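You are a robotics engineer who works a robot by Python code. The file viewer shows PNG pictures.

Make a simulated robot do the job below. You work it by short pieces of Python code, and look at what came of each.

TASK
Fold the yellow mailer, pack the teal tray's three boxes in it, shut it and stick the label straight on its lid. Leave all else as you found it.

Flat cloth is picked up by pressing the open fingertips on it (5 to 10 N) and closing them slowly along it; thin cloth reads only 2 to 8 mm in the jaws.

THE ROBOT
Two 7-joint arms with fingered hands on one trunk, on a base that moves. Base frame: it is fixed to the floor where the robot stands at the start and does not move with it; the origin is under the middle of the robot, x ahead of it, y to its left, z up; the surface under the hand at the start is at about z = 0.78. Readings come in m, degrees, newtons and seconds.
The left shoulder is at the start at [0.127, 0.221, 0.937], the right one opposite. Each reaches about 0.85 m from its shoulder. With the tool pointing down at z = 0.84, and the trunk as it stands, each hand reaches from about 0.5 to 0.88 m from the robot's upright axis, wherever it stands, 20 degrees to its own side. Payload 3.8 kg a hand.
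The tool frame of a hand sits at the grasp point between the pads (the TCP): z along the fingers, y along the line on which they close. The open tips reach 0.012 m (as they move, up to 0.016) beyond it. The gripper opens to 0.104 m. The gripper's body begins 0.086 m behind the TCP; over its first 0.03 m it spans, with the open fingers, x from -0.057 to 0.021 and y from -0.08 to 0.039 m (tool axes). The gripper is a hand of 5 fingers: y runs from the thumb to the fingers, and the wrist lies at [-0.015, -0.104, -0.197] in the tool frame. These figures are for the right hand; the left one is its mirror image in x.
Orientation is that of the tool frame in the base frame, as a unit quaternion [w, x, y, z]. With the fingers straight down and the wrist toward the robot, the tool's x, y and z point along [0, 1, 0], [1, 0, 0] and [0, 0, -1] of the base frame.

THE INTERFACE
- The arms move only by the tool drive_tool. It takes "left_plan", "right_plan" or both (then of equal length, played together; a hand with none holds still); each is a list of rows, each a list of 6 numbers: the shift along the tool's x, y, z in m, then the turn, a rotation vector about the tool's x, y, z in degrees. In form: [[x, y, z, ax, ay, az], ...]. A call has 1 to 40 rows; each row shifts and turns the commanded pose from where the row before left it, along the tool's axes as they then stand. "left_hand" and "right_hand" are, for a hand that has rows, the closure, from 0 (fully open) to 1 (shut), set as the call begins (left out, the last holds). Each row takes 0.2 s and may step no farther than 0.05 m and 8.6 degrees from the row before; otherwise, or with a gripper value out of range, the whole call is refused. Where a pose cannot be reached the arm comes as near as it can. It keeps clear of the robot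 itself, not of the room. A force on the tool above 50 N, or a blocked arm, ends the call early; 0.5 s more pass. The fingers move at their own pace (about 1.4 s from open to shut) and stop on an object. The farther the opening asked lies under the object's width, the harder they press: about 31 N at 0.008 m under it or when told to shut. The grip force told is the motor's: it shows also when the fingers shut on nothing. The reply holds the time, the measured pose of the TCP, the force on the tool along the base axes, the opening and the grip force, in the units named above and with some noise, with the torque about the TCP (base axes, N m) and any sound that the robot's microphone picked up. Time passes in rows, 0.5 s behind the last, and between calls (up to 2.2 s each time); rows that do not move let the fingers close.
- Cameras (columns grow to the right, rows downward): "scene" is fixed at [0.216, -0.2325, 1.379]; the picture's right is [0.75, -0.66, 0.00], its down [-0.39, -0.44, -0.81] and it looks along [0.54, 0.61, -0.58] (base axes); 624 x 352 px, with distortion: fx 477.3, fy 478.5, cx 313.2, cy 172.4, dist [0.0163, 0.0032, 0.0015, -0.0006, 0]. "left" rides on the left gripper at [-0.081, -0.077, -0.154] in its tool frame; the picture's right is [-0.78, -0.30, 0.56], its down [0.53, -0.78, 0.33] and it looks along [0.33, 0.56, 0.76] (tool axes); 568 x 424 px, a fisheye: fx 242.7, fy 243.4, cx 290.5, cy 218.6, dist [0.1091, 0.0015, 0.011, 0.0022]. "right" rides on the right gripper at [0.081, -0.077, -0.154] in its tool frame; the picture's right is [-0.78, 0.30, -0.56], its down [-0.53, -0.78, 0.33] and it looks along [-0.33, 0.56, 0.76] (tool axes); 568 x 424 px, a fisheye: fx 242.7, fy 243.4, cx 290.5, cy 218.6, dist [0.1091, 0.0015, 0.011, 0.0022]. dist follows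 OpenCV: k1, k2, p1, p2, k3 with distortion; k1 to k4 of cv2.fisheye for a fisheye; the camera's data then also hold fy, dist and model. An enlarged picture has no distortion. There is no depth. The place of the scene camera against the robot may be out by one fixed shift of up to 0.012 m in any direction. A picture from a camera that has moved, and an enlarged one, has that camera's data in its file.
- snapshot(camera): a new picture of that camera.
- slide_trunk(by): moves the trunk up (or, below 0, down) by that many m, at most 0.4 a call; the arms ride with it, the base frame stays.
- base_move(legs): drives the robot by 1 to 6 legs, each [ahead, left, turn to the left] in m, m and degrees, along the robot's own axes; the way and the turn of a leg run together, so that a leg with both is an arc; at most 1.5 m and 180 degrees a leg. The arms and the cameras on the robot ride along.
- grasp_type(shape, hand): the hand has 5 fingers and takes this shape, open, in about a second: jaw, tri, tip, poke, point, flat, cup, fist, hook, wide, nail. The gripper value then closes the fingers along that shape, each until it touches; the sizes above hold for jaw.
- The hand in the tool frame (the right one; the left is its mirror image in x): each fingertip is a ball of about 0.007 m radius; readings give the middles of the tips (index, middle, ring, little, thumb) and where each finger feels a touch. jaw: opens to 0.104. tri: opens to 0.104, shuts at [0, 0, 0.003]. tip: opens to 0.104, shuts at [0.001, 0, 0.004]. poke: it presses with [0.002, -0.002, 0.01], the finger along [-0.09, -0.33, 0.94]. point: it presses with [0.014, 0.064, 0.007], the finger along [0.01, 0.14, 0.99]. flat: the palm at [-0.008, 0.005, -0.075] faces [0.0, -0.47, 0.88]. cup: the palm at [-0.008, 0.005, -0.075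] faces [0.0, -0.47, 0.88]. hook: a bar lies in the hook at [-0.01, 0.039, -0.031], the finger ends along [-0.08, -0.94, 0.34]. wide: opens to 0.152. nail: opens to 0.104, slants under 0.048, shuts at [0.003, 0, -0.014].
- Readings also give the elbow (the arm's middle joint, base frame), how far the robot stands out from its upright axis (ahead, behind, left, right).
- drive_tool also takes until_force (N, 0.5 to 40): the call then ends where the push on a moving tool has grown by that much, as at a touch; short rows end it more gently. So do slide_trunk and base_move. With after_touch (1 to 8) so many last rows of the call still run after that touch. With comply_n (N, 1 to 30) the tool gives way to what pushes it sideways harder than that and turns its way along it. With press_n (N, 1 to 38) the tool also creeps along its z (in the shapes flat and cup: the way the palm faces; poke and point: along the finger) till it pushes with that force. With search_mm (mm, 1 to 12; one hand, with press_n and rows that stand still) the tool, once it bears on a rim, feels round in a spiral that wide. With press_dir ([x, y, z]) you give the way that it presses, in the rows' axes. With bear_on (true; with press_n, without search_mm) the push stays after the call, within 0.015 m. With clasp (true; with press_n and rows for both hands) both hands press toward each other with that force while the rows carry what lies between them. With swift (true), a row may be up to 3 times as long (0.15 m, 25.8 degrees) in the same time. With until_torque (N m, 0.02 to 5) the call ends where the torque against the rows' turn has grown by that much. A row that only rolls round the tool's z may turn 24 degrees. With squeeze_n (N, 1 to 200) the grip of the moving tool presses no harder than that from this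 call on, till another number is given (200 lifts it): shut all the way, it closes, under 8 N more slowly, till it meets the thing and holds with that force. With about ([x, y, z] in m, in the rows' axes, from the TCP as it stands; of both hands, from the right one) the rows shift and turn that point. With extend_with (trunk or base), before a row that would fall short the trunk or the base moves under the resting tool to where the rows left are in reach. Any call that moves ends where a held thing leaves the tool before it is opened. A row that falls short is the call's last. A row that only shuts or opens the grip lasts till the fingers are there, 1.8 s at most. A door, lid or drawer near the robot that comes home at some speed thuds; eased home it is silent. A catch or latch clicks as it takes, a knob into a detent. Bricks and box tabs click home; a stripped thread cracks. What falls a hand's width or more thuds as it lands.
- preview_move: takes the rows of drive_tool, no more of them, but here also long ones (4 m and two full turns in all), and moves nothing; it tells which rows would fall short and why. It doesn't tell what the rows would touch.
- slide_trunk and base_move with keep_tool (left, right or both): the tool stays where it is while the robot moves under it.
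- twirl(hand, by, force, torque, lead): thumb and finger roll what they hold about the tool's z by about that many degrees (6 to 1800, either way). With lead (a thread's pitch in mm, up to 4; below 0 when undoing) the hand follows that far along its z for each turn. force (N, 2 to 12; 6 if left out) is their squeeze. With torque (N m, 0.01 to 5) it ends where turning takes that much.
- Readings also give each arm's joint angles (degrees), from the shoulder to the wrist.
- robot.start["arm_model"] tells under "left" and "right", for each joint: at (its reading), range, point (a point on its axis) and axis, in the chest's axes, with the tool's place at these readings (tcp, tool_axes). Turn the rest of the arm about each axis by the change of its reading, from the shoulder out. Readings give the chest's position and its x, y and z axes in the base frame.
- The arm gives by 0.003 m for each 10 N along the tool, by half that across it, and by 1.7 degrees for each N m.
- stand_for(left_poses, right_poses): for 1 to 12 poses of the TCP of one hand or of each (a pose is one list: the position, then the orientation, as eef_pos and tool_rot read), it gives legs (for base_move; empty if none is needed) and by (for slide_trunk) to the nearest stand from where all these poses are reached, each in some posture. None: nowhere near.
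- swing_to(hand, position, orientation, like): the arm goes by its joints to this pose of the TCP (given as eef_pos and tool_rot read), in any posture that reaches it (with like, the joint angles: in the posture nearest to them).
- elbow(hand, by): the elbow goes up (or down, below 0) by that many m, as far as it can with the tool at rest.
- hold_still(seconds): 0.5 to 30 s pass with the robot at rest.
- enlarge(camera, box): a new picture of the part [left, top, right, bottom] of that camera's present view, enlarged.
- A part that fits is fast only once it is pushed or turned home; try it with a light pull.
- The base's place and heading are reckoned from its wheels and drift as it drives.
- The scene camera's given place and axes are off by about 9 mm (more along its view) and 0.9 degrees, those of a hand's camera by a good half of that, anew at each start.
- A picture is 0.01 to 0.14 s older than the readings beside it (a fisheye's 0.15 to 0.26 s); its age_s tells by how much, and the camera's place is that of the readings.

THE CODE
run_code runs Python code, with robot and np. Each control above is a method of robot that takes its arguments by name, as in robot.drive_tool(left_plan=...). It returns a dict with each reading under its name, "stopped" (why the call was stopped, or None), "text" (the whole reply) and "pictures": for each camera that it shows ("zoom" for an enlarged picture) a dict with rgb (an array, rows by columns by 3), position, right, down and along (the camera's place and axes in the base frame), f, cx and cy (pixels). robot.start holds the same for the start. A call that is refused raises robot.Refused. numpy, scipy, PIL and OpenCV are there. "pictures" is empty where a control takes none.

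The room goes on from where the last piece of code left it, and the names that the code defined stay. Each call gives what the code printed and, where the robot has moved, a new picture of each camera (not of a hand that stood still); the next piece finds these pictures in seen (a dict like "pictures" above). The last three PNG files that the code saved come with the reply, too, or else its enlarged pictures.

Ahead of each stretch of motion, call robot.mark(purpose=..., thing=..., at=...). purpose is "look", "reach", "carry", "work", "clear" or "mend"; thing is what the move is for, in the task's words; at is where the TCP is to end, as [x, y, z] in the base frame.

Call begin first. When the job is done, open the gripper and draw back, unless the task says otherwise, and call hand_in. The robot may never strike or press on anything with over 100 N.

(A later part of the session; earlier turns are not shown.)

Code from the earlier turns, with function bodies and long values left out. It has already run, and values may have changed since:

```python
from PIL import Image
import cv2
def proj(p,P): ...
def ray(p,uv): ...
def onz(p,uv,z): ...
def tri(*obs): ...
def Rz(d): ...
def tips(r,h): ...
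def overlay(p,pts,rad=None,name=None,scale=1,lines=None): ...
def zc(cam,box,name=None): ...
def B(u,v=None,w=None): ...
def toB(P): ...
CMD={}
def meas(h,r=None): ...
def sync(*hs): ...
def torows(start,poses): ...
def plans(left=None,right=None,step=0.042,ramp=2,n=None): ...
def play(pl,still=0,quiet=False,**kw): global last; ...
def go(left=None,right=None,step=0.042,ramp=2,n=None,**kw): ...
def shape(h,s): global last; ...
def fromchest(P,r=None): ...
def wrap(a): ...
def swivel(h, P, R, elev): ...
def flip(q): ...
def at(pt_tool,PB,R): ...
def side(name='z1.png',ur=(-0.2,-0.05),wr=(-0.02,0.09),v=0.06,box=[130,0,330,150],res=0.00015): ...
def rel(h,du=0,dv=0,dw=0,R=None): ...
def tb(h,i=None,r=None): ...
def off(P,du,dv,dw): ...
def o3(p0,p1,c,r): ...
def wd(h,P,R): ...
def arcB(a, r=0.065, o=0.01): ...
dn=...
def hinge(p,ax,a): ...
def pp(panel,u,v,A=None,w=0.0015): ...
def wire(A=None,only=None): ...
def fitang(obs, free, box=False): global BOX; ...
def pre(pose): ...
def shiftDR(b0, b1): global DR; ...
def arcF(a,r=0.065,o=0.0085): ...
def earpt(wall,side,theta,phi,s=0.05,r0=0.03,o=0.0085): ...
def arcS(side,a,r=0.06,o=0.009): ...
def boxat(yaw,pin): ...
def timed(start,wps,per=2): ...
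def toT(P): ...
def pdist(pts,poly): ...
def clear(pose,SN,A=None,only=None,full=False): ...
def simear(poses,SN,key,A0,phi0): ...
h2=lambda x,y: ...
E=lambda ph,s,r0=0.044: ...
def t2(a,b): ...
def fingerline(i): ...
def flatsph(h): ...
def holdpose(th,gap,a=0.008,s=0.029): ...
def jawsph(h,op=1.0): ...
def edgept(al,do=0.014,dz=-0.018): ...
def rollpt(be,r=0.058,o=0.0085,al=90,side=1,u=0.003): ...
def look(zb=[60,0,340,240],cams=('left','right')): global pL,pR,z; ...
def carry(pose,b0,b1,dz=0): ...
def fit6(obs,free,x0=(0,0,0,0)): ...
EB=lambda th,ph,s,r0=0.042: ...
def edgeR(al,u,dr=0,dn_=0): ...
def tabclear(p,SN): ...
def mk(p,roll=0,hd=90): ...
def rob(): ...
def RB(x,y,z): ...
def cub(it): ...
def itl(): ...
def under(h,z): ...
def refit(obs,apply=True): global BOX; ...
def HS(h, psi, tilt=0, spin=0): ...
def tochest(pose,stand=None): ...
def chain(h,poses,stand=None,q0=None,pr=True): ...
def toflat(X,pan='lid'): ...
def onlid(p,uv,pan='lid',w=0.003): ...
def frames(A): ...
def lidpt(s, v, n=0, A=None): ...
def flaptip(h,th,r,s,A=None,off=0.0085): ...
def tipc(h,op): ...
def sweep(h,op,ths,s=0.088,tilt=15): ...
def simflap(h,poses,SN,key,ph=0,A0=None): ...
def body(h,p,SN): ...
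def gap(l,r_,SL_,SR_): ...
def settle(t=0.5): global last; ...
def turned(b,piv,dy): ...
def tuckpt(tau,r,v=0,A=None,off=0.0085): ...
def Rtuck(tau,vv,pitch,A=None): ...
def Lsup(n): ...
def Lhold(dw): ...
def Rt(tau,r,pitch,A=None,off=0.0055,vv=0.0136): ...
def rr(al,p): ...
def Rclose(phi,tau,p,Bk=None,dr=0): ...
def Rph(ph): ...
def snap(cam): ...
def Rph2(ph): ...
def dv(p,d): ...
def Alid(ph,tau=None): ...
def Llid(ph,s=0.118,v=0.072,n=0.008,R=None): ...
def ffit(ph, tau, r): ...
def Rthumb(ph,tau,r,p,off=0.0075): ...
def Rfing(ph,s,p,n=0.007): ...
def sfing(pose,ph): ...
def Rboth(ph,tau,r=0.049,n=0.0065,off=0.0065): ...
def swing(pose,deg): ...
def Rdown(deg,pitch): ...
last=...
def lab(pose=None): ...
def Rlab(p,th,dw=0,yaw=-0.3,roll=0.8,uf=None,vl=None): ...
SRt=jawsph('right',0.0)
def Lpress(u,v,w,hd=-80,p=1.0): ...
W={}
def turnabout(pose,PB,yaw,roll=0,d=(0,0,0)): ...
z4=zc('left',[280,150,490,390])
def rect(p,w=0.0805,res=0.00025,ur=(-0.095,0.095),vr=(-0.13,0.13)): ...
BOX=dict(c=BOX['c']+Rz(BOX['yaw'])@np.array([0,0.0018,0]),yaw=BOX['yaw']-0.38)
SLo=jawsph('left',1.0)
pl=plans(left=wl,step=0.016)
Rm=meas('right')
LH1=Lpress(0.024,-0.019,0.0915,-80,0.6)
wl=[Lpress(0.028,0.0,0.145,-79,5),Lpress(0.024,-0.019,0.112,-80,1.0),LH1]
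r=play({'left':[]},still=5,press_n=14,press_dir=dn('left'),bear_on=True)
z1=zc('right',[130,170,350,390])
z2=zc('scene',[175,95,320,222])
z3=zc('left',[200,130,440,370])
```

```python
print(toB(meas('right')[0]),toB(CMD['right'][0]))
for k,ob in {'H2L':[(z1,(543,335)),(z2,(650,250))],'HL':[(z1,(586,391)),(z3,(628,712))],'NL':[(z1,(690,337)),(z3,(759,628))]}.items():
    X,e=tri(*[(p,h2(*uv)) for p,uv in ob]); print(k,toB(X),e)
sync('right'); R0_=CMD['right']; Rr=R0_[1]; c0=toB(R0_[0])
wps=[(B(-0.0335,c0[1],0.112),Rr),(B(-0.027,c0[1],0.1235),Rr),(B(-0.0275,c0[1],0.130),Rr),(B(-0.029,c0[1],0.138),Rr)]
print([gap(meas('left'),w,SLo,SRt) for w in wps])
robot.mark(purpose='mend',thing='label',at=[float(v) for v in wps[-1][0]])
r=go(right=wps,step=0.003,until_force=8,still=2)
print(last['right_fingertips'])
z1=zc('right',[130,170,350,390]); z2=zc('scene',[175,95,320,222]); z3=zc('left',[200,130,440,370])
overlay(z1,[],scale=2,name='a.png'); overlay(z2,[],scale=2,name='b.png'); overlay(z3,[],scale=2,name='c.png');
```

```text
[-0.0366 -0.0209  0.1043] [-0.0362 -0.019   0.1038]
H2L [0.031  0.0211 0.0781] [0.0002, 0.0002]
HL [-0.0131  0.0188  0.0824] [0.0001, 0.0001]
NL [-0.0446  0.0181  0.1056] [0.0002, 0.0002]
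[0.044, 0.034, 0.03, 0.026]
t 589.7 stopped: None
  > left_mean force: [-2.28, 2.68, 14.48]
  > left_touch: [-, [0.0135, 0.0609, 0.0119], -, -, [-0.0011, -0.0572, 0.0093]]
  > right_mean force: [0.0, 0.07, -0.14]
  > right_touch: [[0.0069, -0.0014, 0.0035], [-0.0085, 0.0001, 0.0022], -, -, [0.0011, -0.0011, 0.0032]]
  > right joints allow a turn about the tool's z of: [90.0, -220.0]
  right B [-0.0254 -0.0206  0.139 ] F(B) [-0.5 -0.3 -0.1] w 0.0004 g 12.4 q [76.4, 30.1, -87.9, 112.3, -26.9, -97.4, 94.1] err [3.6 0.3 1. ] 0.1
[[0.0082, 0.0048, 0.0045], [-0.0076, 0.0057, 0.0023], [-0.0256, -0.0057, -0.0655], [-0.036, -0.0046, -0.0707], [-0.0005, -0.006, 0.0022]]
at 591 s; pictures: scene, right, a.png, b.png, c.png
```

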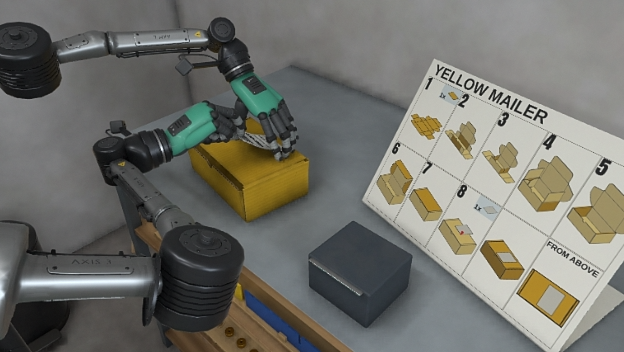

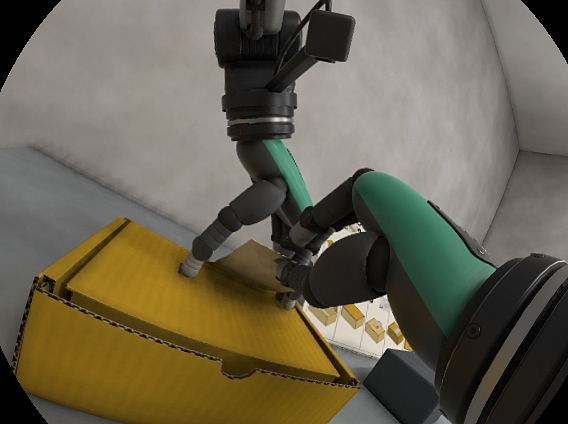

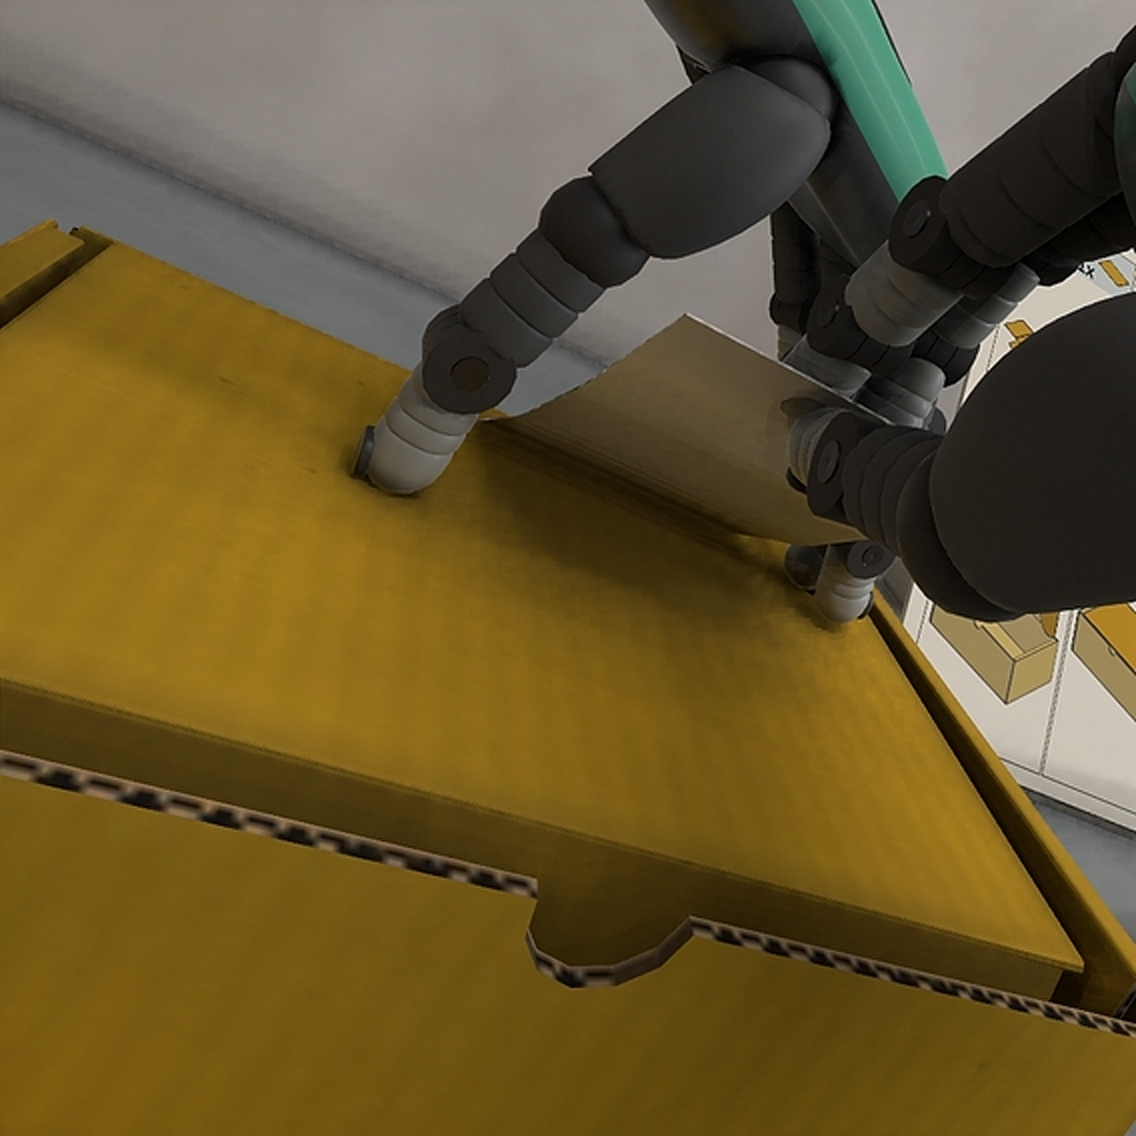

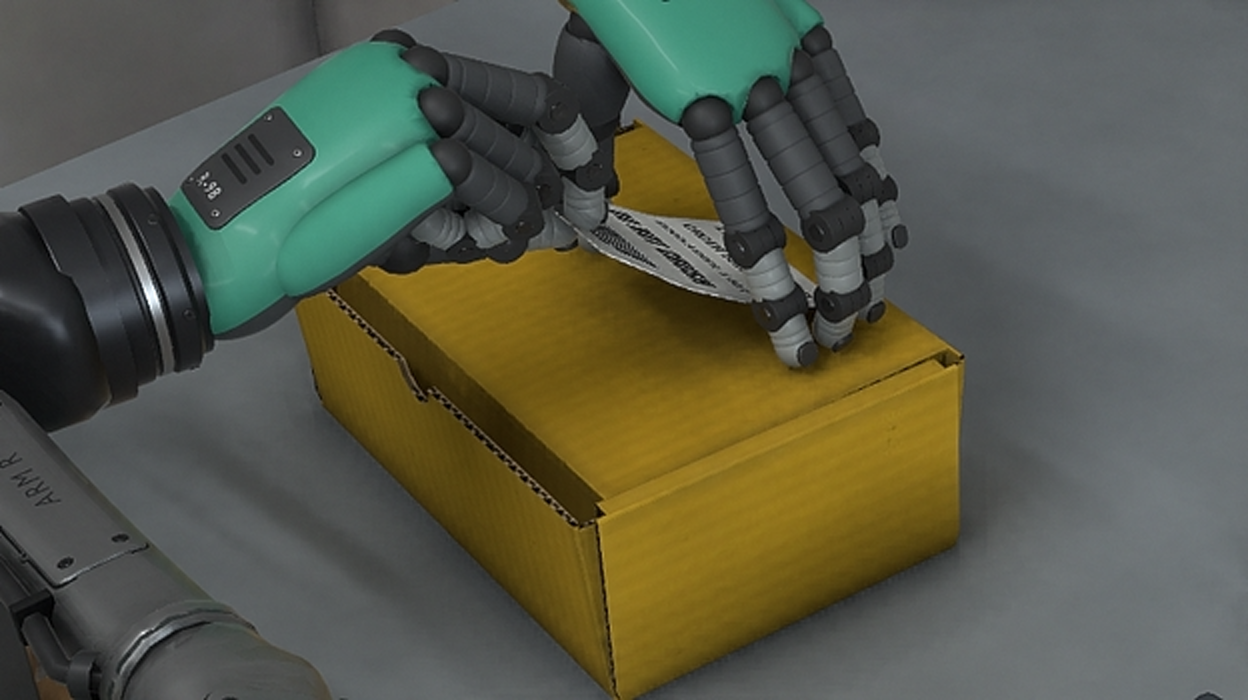

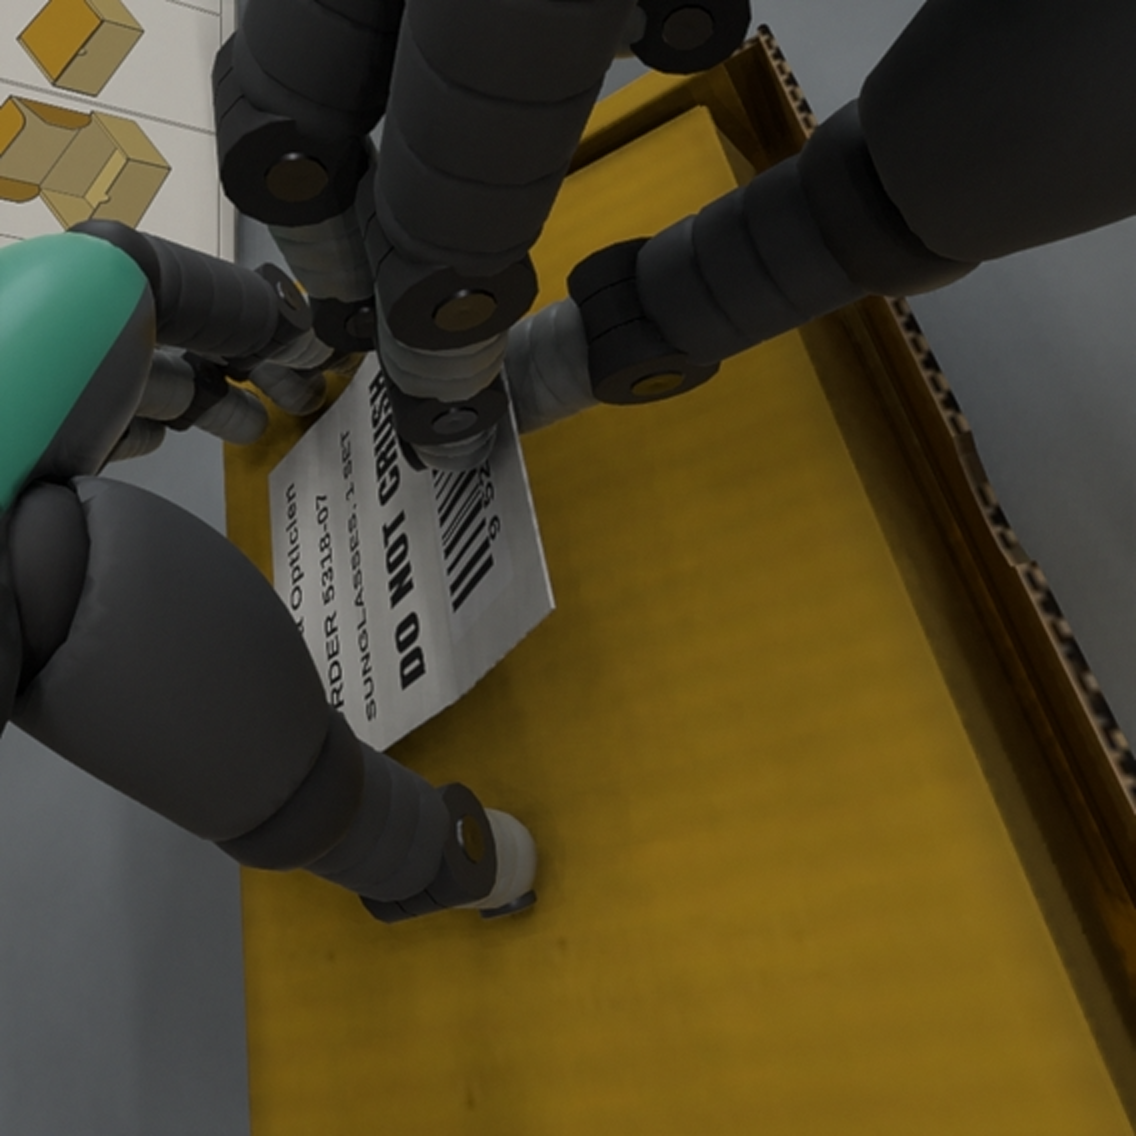

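```python
z1=zc('right',[205,215,315,300]); z2=zc('scene',[225,120,290,170]); z3=zc('left',[235,185,335,300])
def br(p,name,g=1.7):
    im=overlay(p,[],scale=2); Image.fromarray(np.clip(im.astype(float)*g,0,255).astype(np.uint8)).save(name)
br(z1,'a.png'); br(z2,'b.png',1.2); br(z3,'c.png',1.5)
```

```text
at 593 s; pictures: a.png, b.png, c.png
```

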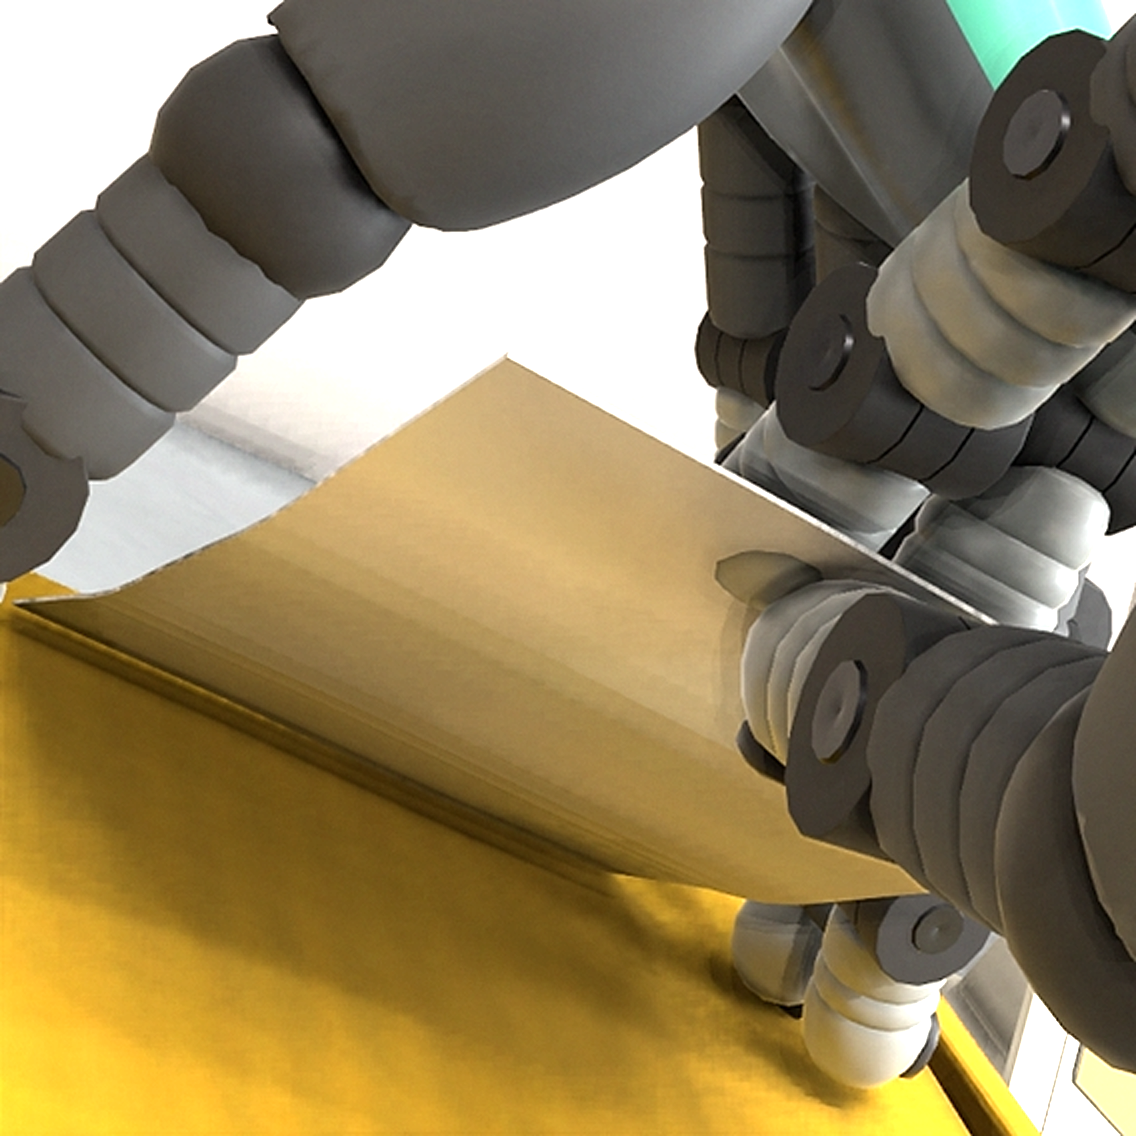

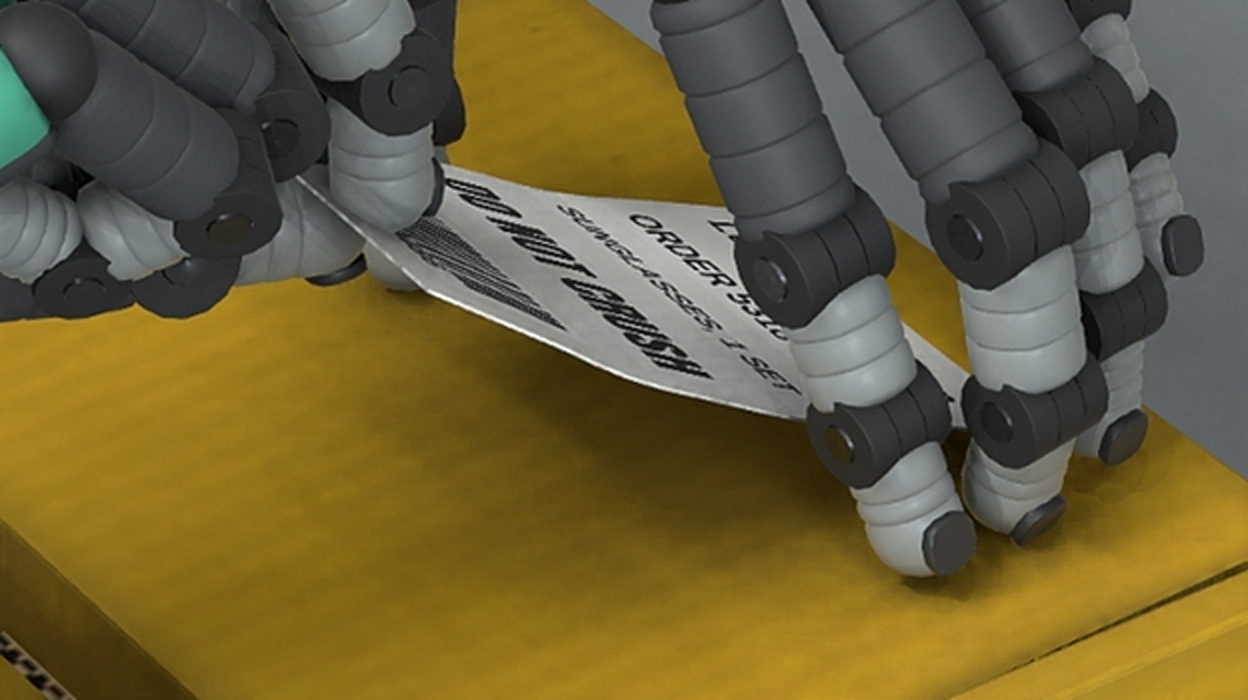

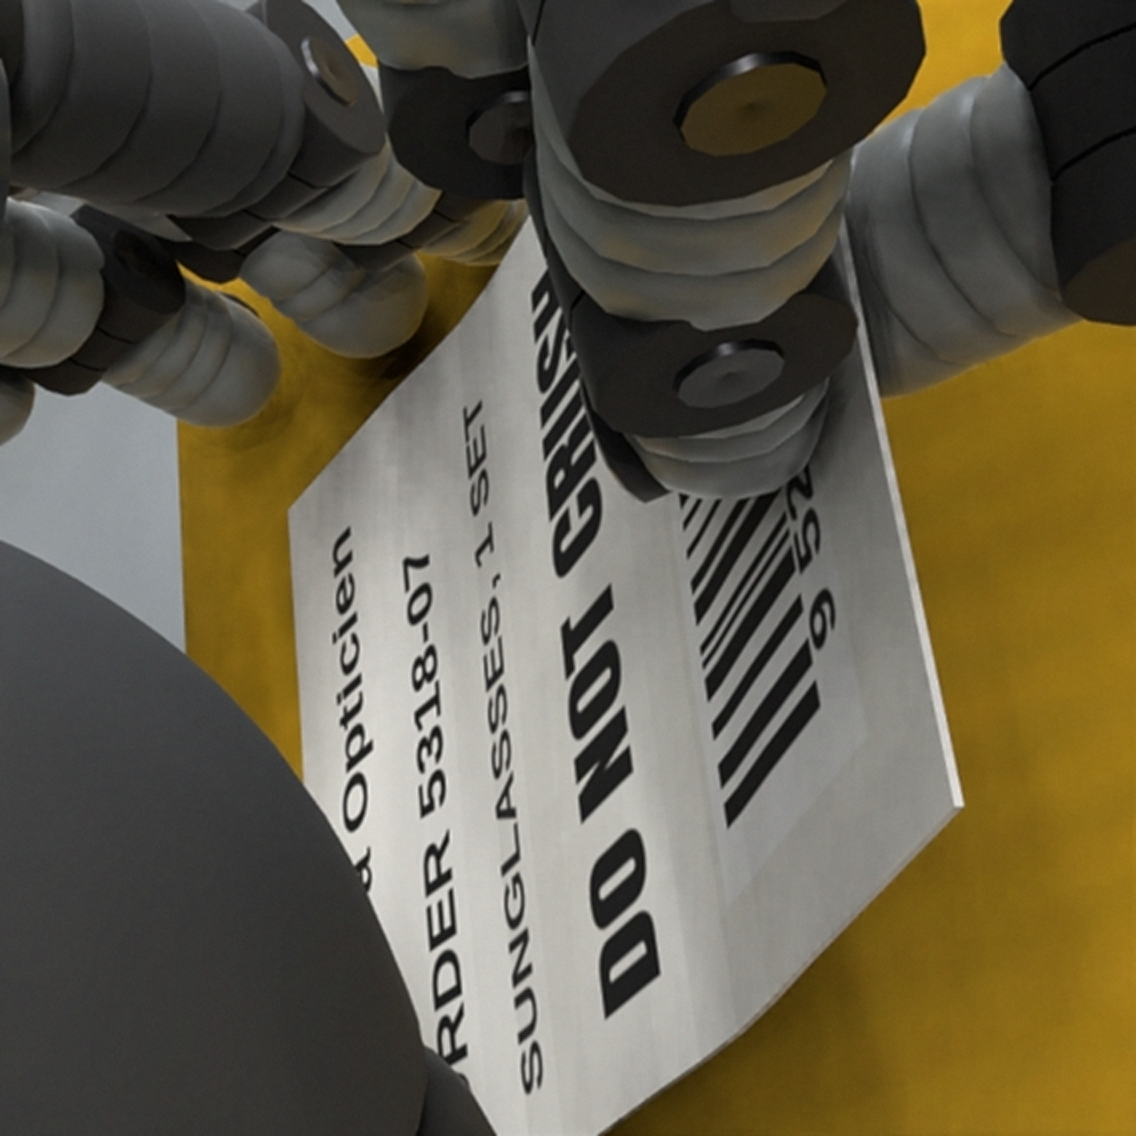

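```python
def plane(p,a,b):
    o,d1=ray(p,h2(*a)); _,d2=ray(p,h2(*b)); n=np.cross(d1,d2); return o,n/np.linalg.norm(n)
def hit(p,uv,pl_):
    o,d=ray(p,h2(*uv)); return o+d*((pl_[0]-o)@pl_[1])/(d@pl_[1])
def dirB(p1,p2):
    d=np.cross(p1[1],p2[1]); d=d@Rz(BOX['yaw']); d/=np.linalg.norm(d); d*=np.sign(d[1]); return 'yaw %.2f roll %.2f'%(np.degrees(np.arctan2(-d[0],d[1])),np.degrees(np.arcsin(d[2])))
X,e=tri((z1,h2(610,873)),(z3,h2(289,512))); print('FR',toB(X),e)
fe3=plane(z3,(289,512),(302,775)); fe1=plane(z1,(12,603),(610,873))
print('FL',toB(hit(z1,(12,603),fe3)),'far edge',dirB(fe1,fe3))
X,e=tri((z1,h2(507,356)),(z3,h2(962,806))); print('NL',toB(X),e)
ne3=plane(z3,(962,806),(857,310)); ne1=plane(z1,(507,356),(985,618)); print('NR',toB(hit(z2,(428,291),ne3)),toB(hit(z2,(428,291),ne1)),'near edge',dirB(ne1,ne3))
a=toB(onz(z3,h2(178,420),0.86)); b=toB(onz(z3,h2(185,648),0.86)); print('back edge',a,b,np.degrees(np.arctan2(-(b-a)[0],(b-a)[1])))
z4=zc('left',[215,130,500,424]); Image.fromarray(np.clip(rect(z4,w=0.079)*1.5,0,255).astype(np.uint8)).save('a.png')
z5=zc('right',[0,190,380,424]); Image.fromarray(np.clip(rect(z5,w=0.079)*1.5,0,255).astype(np.uint8)).save('b.png')
```

```text
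FR [ 0.0678 -0.0597  0.0784] [0.0002, 0.0002]
FL [0.069  0.0179 0.079 ] far edge yaw -0.90 roll 0.40
NL [-0.0293  0.0187  0.1416] [0.0003, 0.0003]
NR [-0.0253 -0.0459  0.1314] [-0.0328 -0.06    0.1412] near edge yaw -0.23 roll 0.61
back edge [ 0.0816 -0.0761  0.08  ] [ 0.082  -0.0484  0.08  ] -0.7207767351840741
at 596 s; pictures: a.png, b.png
```

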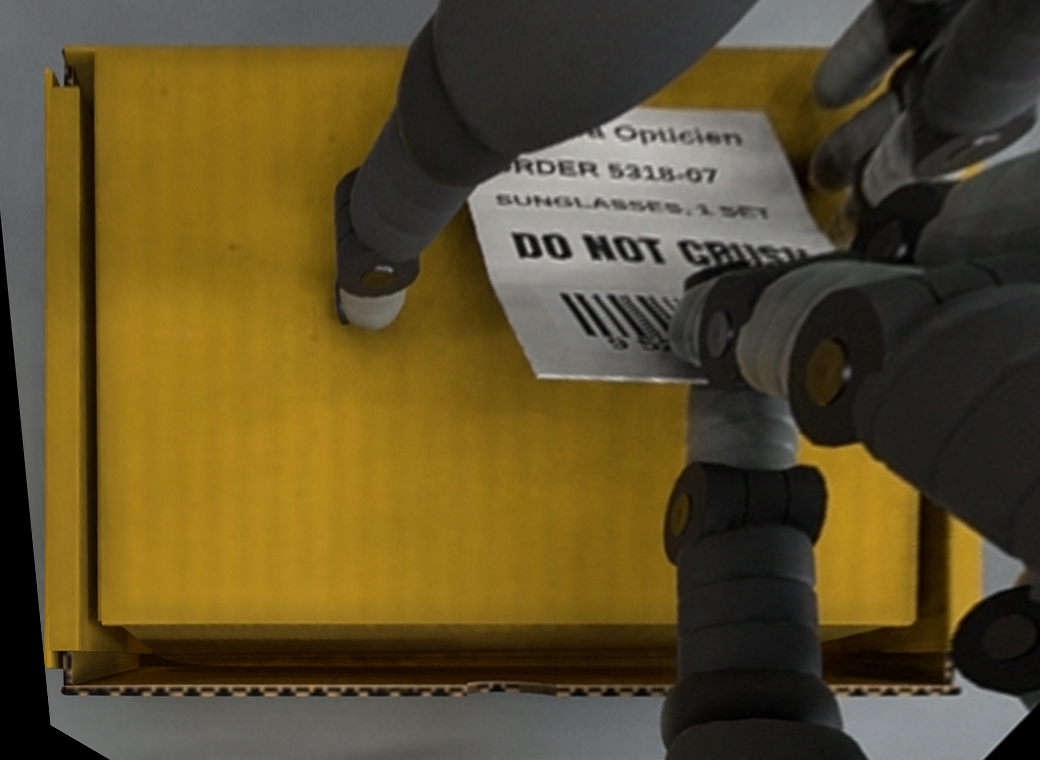

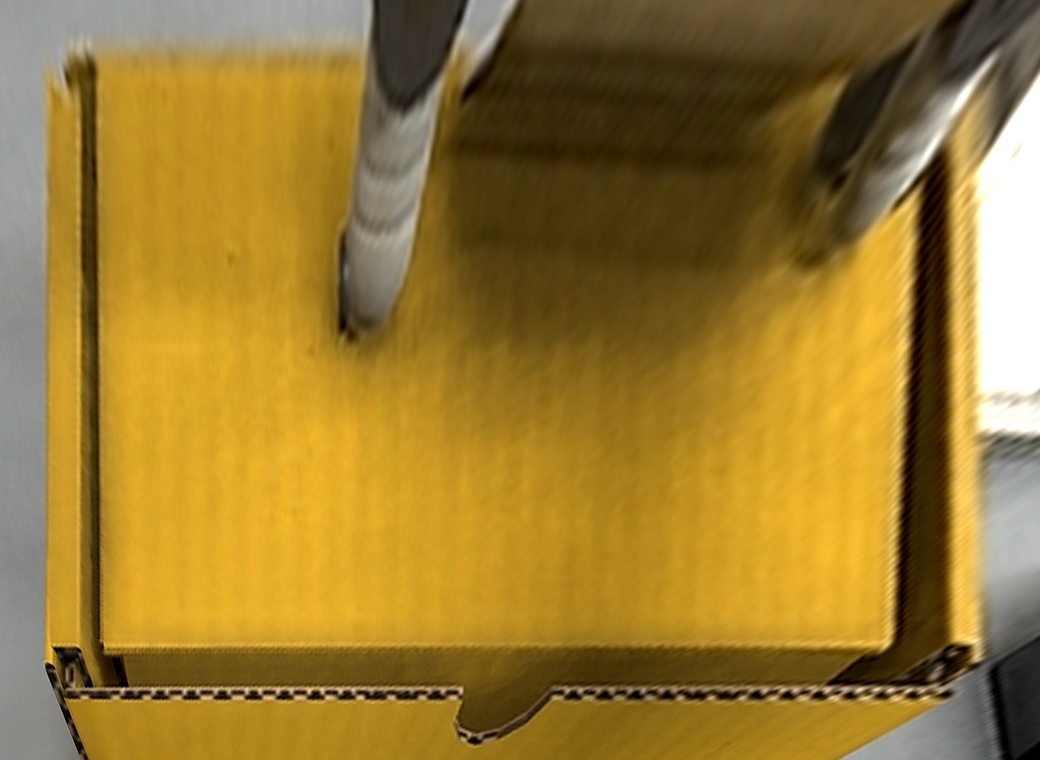

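```python
sync('right'); RA=CMD['right']
wps=[dv(RA,(-0.0035,0,-0.010)),dv(RA,(-0.0065,0,-0.021))]
robot.mark(purpose='carry',thing='label',at=[float(v) for v in wps[-1][0]])
r=go(right=wps,step=0.005,still=3); print(last['right_fingertips'])
z1=zc('right',[205,215,315,300]); z3=zc('left',[235,185,355,325]); z4=zc('left',[215,130,500,424])
br(z1,'a.png'); br(z3,'b.png',1.5); Image.fromarray(np.clip(rect(z4,w=0.079)*1.5,0,255).astype(np.uint8)).save('c.png')
```

```text
t 598.6 stopped: None
  > left_mean force: [-1.04, 1.53, 14.36]
  > left_touch: [-, [0.0134, 0.062, 0.0124], -, -, [-0.0012, -0.0581, 0.009]]
  > right_mean force: [0.16, -0.17, -0.19]
  > right_touch: [[0.0084, -0.001, 0.0034], [-0.0089, 0.0006, 0.0019], -, -, [-0.0004, -0.001, 0.0022]]
  > right joints allow a turn about the tool's z of: [100.0, -220.0]
  right B [-0.0329 -0.0205  0.1166] F(B) [-0.1  0.2 -1. ] w 0.0004 g 12.0 q [74.2, 29.7, -89.2, 111.6, -29.4, -97.8, 95.7] err [-0.9  0.1 -1.4] 0.1
[[0.0089, 0.0045, 0.0042], [-0.0088, 0.0045, 0.0032], [-0.0256, -0.0057, -0.0655], [-0.036, -0.0046, -0.0707], [-0.0005, -0.006, 0.0022]]
at 599 s; pictures: scene, right, a.png, b.png, c.png
```

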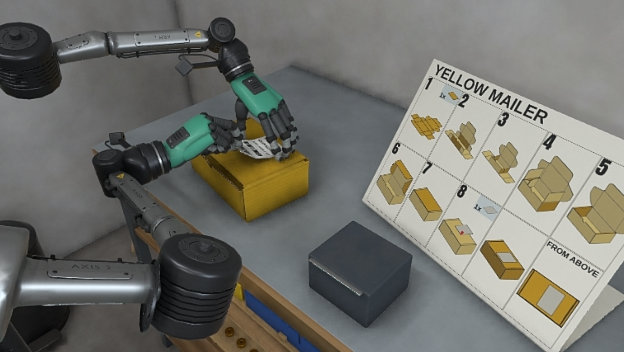

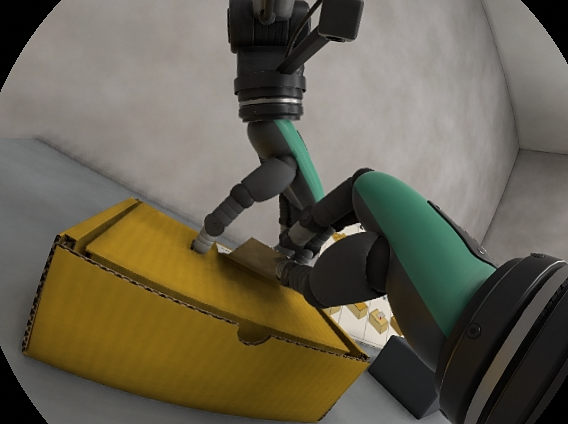

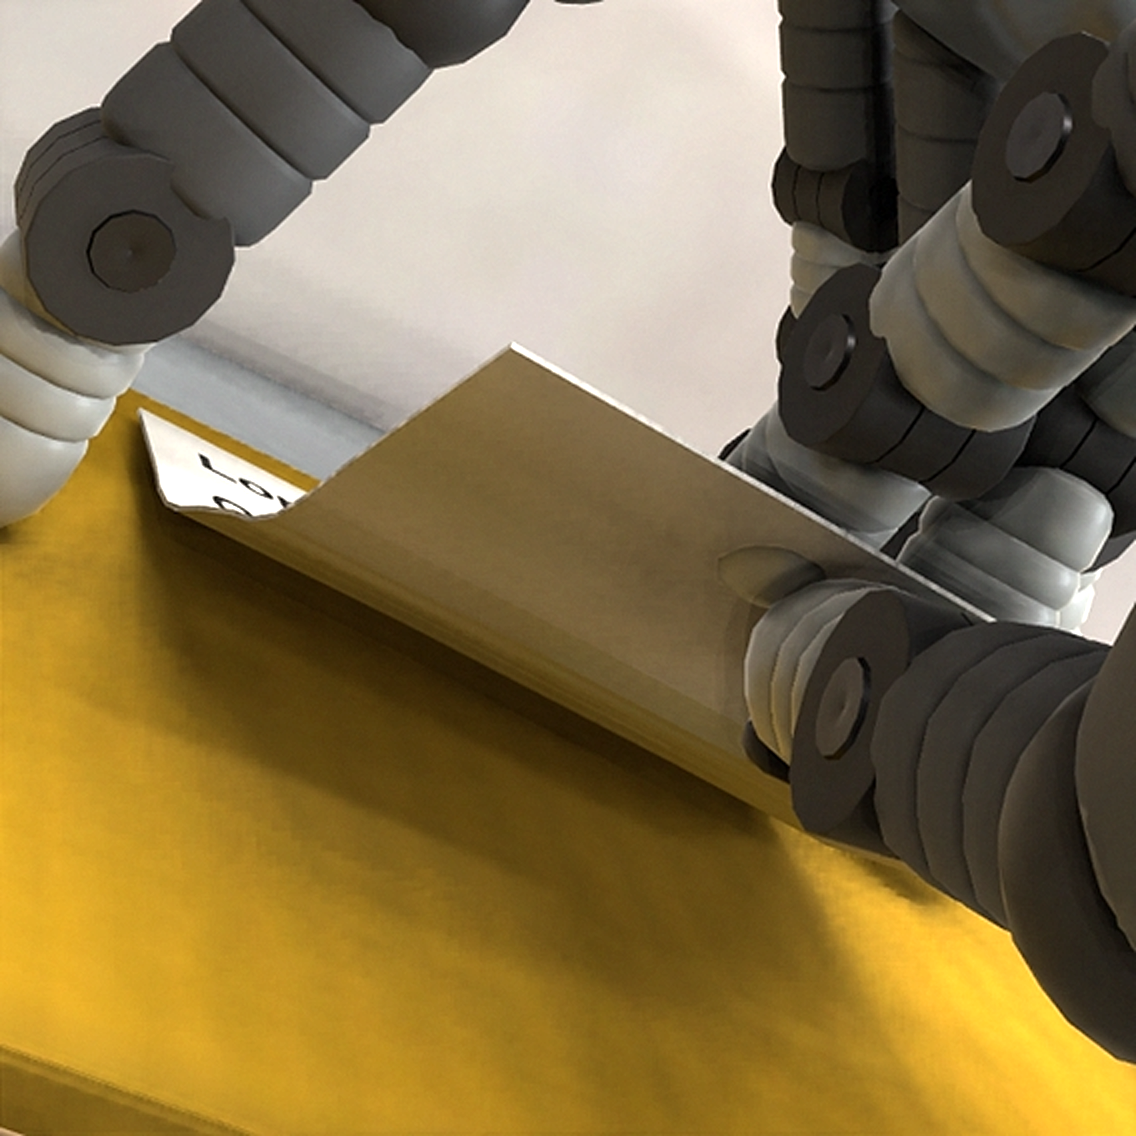

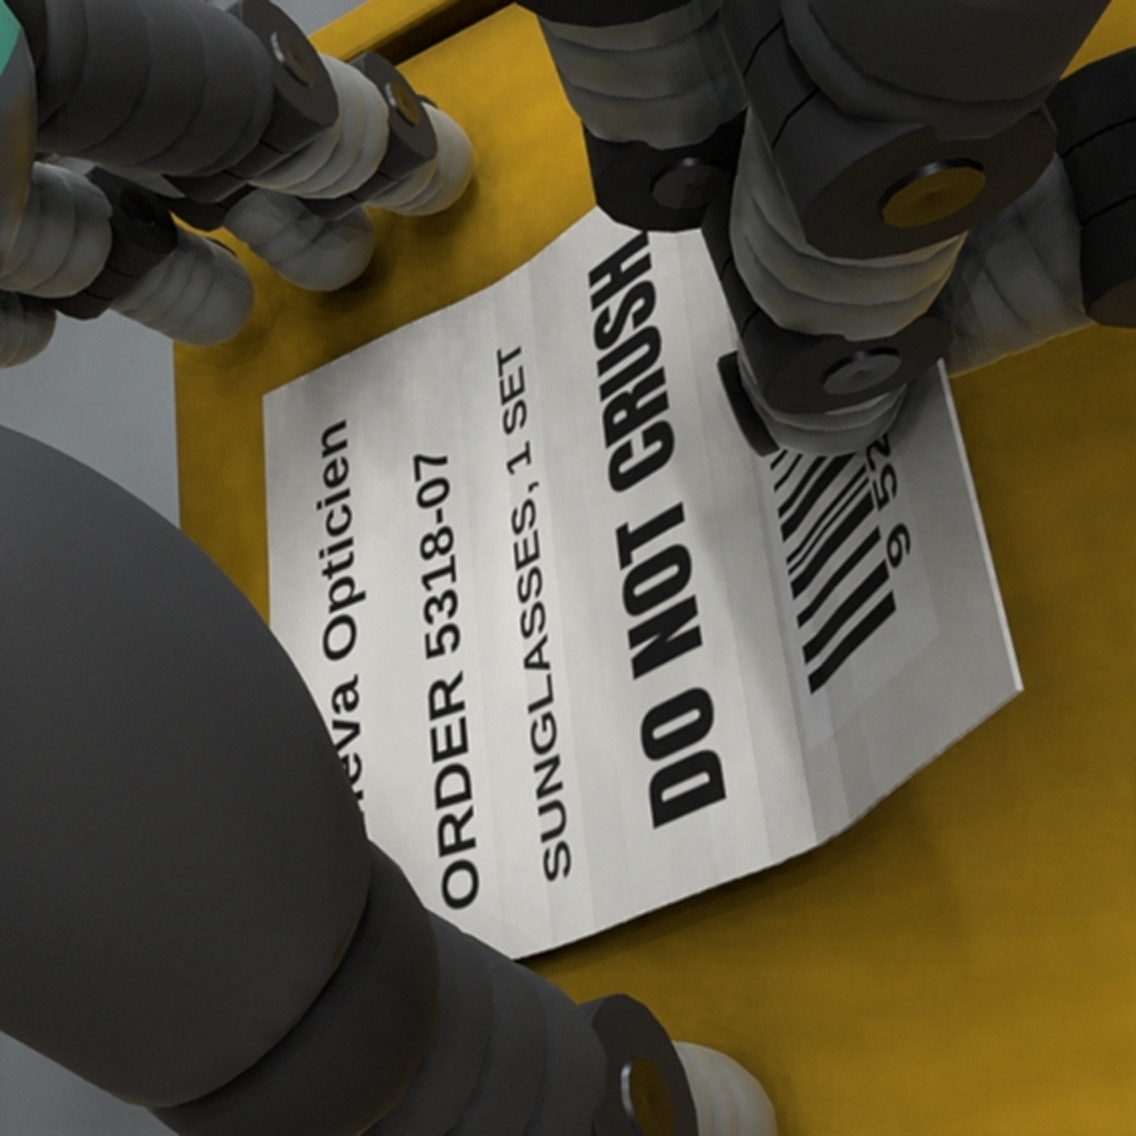

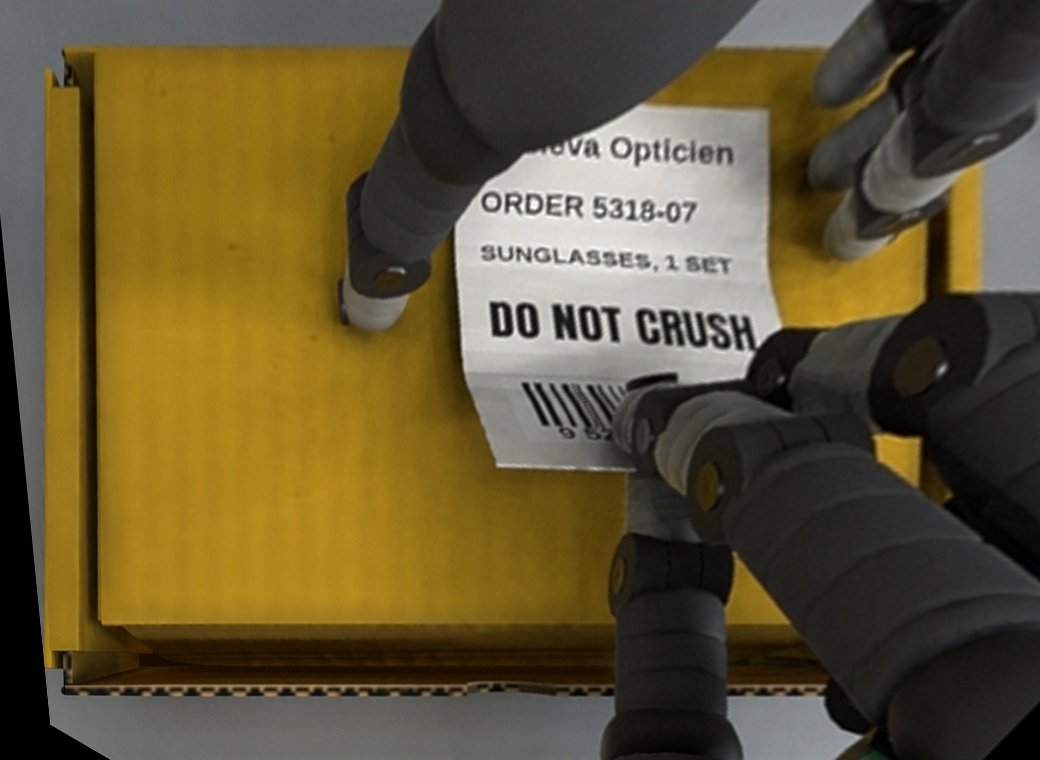

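```python
fe3=plane(z3,(263,396),(270,620)); fe1=plane(z1,(139,409),(305,490))
print('far edge',dirB(fe1,fe3),'FL',toB(hit(z1,(139,409),fe3)),'FR',toB(hit(z3,(263,396),fe1)))
ne3=plane(z3,(1022,688),(942,365)); ne1=plane(z1,(512,343),(985,613)); print('near edge',dirB(ne1,ne3),toB(tri((z1,h2(512,343)),(z3,h2(1022,688)))[0]))
h3=plane(z3,(528,266),(598,925)); h1=plane(z1,(178,512),(790,825)); print('H2',dirB(h1,h3),toB(hit(z1,(170,507),h3)))
# vanishing point of cross lines in the left camera
tx=[plane(z3,(263,396),(270,620)),plane(z3,(448,455),(480,905)),plane(z3,(521,348),(570,878)),plane(z3,(648,232),(725,800)),plane(z3,(1022,688),(942,365))]
d=np.linalg.svd(np.array([t[1] for t in tx]))[2][-1]@Rz(BOX['yaw']); d*=np.sign(d[1]); print('cross lines',np.degrees(np.arctan2(-d[0],d[1])),np.degrees(np.arcsin(d[2])))
se=plane(z3,(263,396),(480,293)); a=toB(onz(z3,h2(263,396),0.859)); b=toB(onz(z3,h2(480,293),0.859)); print('right edge if flat',a,b,np.degrees(np.arctan2((a-b)[1],(a-b)[0])))
z2=zc('scene',[225,120,290,170]); br(z2,'b.png',1.2)
```

```text
far edge yaw -2.86 roll -0.41 FL [0.0684 0.0157 0.0815] FR [ 0.0646 -0.0595  0.0821]
near edge yaw -1.34 roll 1.40 [-0.0356  0.0188  0.1219]
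H2 yaw -1.96 roll 1.57 [0.0241 0.0182 0.0852]
cross lines -1.7770118046175045 1.8476351353035663
right edge if flat [ 0.0673 -0.0616  0.079 ] [ 0.0313 -0.0611  0.079 ] -0.7878657261970012
at 601 s; pictures: b.png
```

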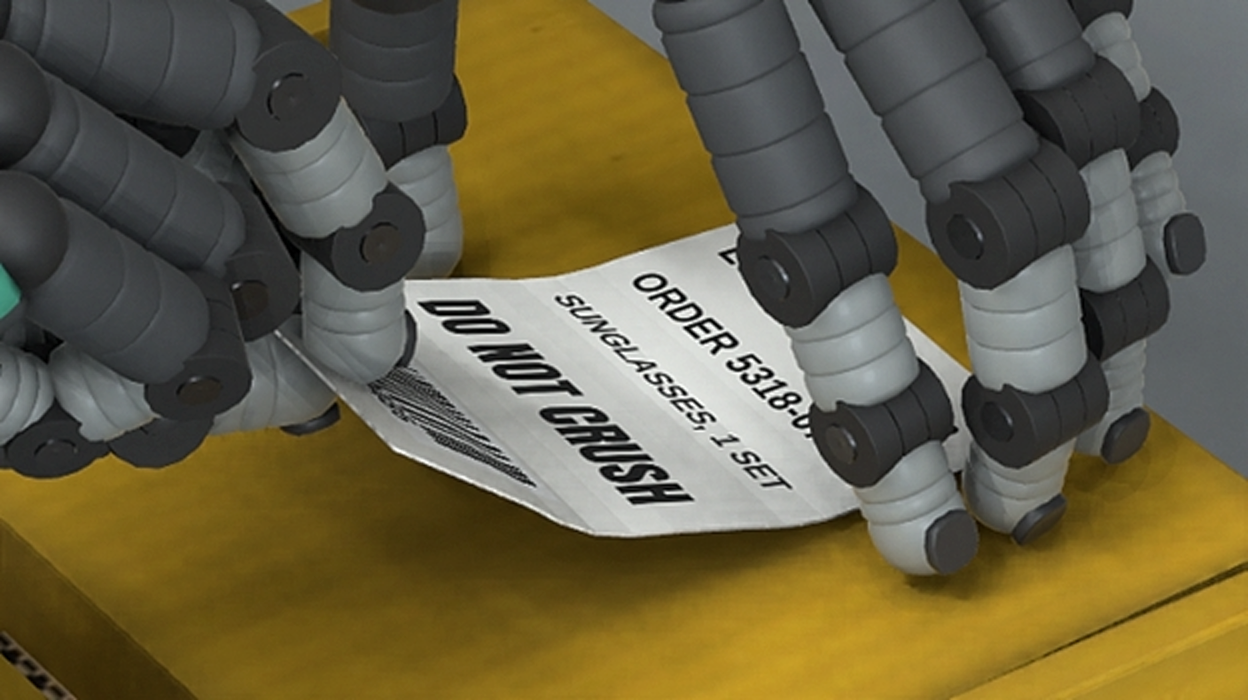

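```python
c0=toB(CMD['right'][0])
t1=turnabout(CMD['right'],c0,1.5,-1.3,(0,0.0005,0.0005)); t2=dv(t1,(-0.001,0,-0.0065))
robot.mark(purpose='carry',thing='label',at=[float(v) for v in t2[0]])
r=play({'right':timed(CMD['right'],[t1,t2],3)},still=3); print(last['right_fingertips'])
z1=zc('right',[205,215,315,300]); z3=zc('left',[235,185,355,325]); z4=zc('left',[215,130,500,424])
br(z1,'a.png'); br(z3,'b.png',1.5); Image.fromarray(np.clip(rect(z4,w=0.079)*1.5,0,255).astype(np.uint8)).save('c.png')
```

```text
t 603.6 stopped: None
  > left_mean force: [-0.53, 0.57, 14.33]
  > left_touch: [-, [0.013, 0.0614, 0.0113], -, -, [-0.0024, -0.0597, 0.0091]]
  > right_mean force: [-0.59, -0.32, -0.21]
  > right_touch: [[0.0082, -0.0003, 0.0029], [-0.0095, 0.0003, 0.0022], -, -, [-0.0004, -0.0013, 0.0022]]
  > right joints allow a turn about the tool's z of: [100.0, -130.0]
  right B [-0.0348 -0.021   0.1104] F(B) [-0.1 -0.5 -0.1] w 0.0004 g 11.7 q [73.9, 30.5, -89.9, 112.0, -29.8, -96.3, 95.3] err [-1.9 -0.9 -1.6] 0.3
[[0.0083, 0.005, 0.0036], [-0.0088, 0.0045, 0.0032], [-0.0256, -0.0057, -0.0655], [-0.036, -0.0046, -0.0707], [-0.0005, -0.006, 0.0022]]
at 605 s; pictures: scene, right, a.png, b.png, c.png
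```

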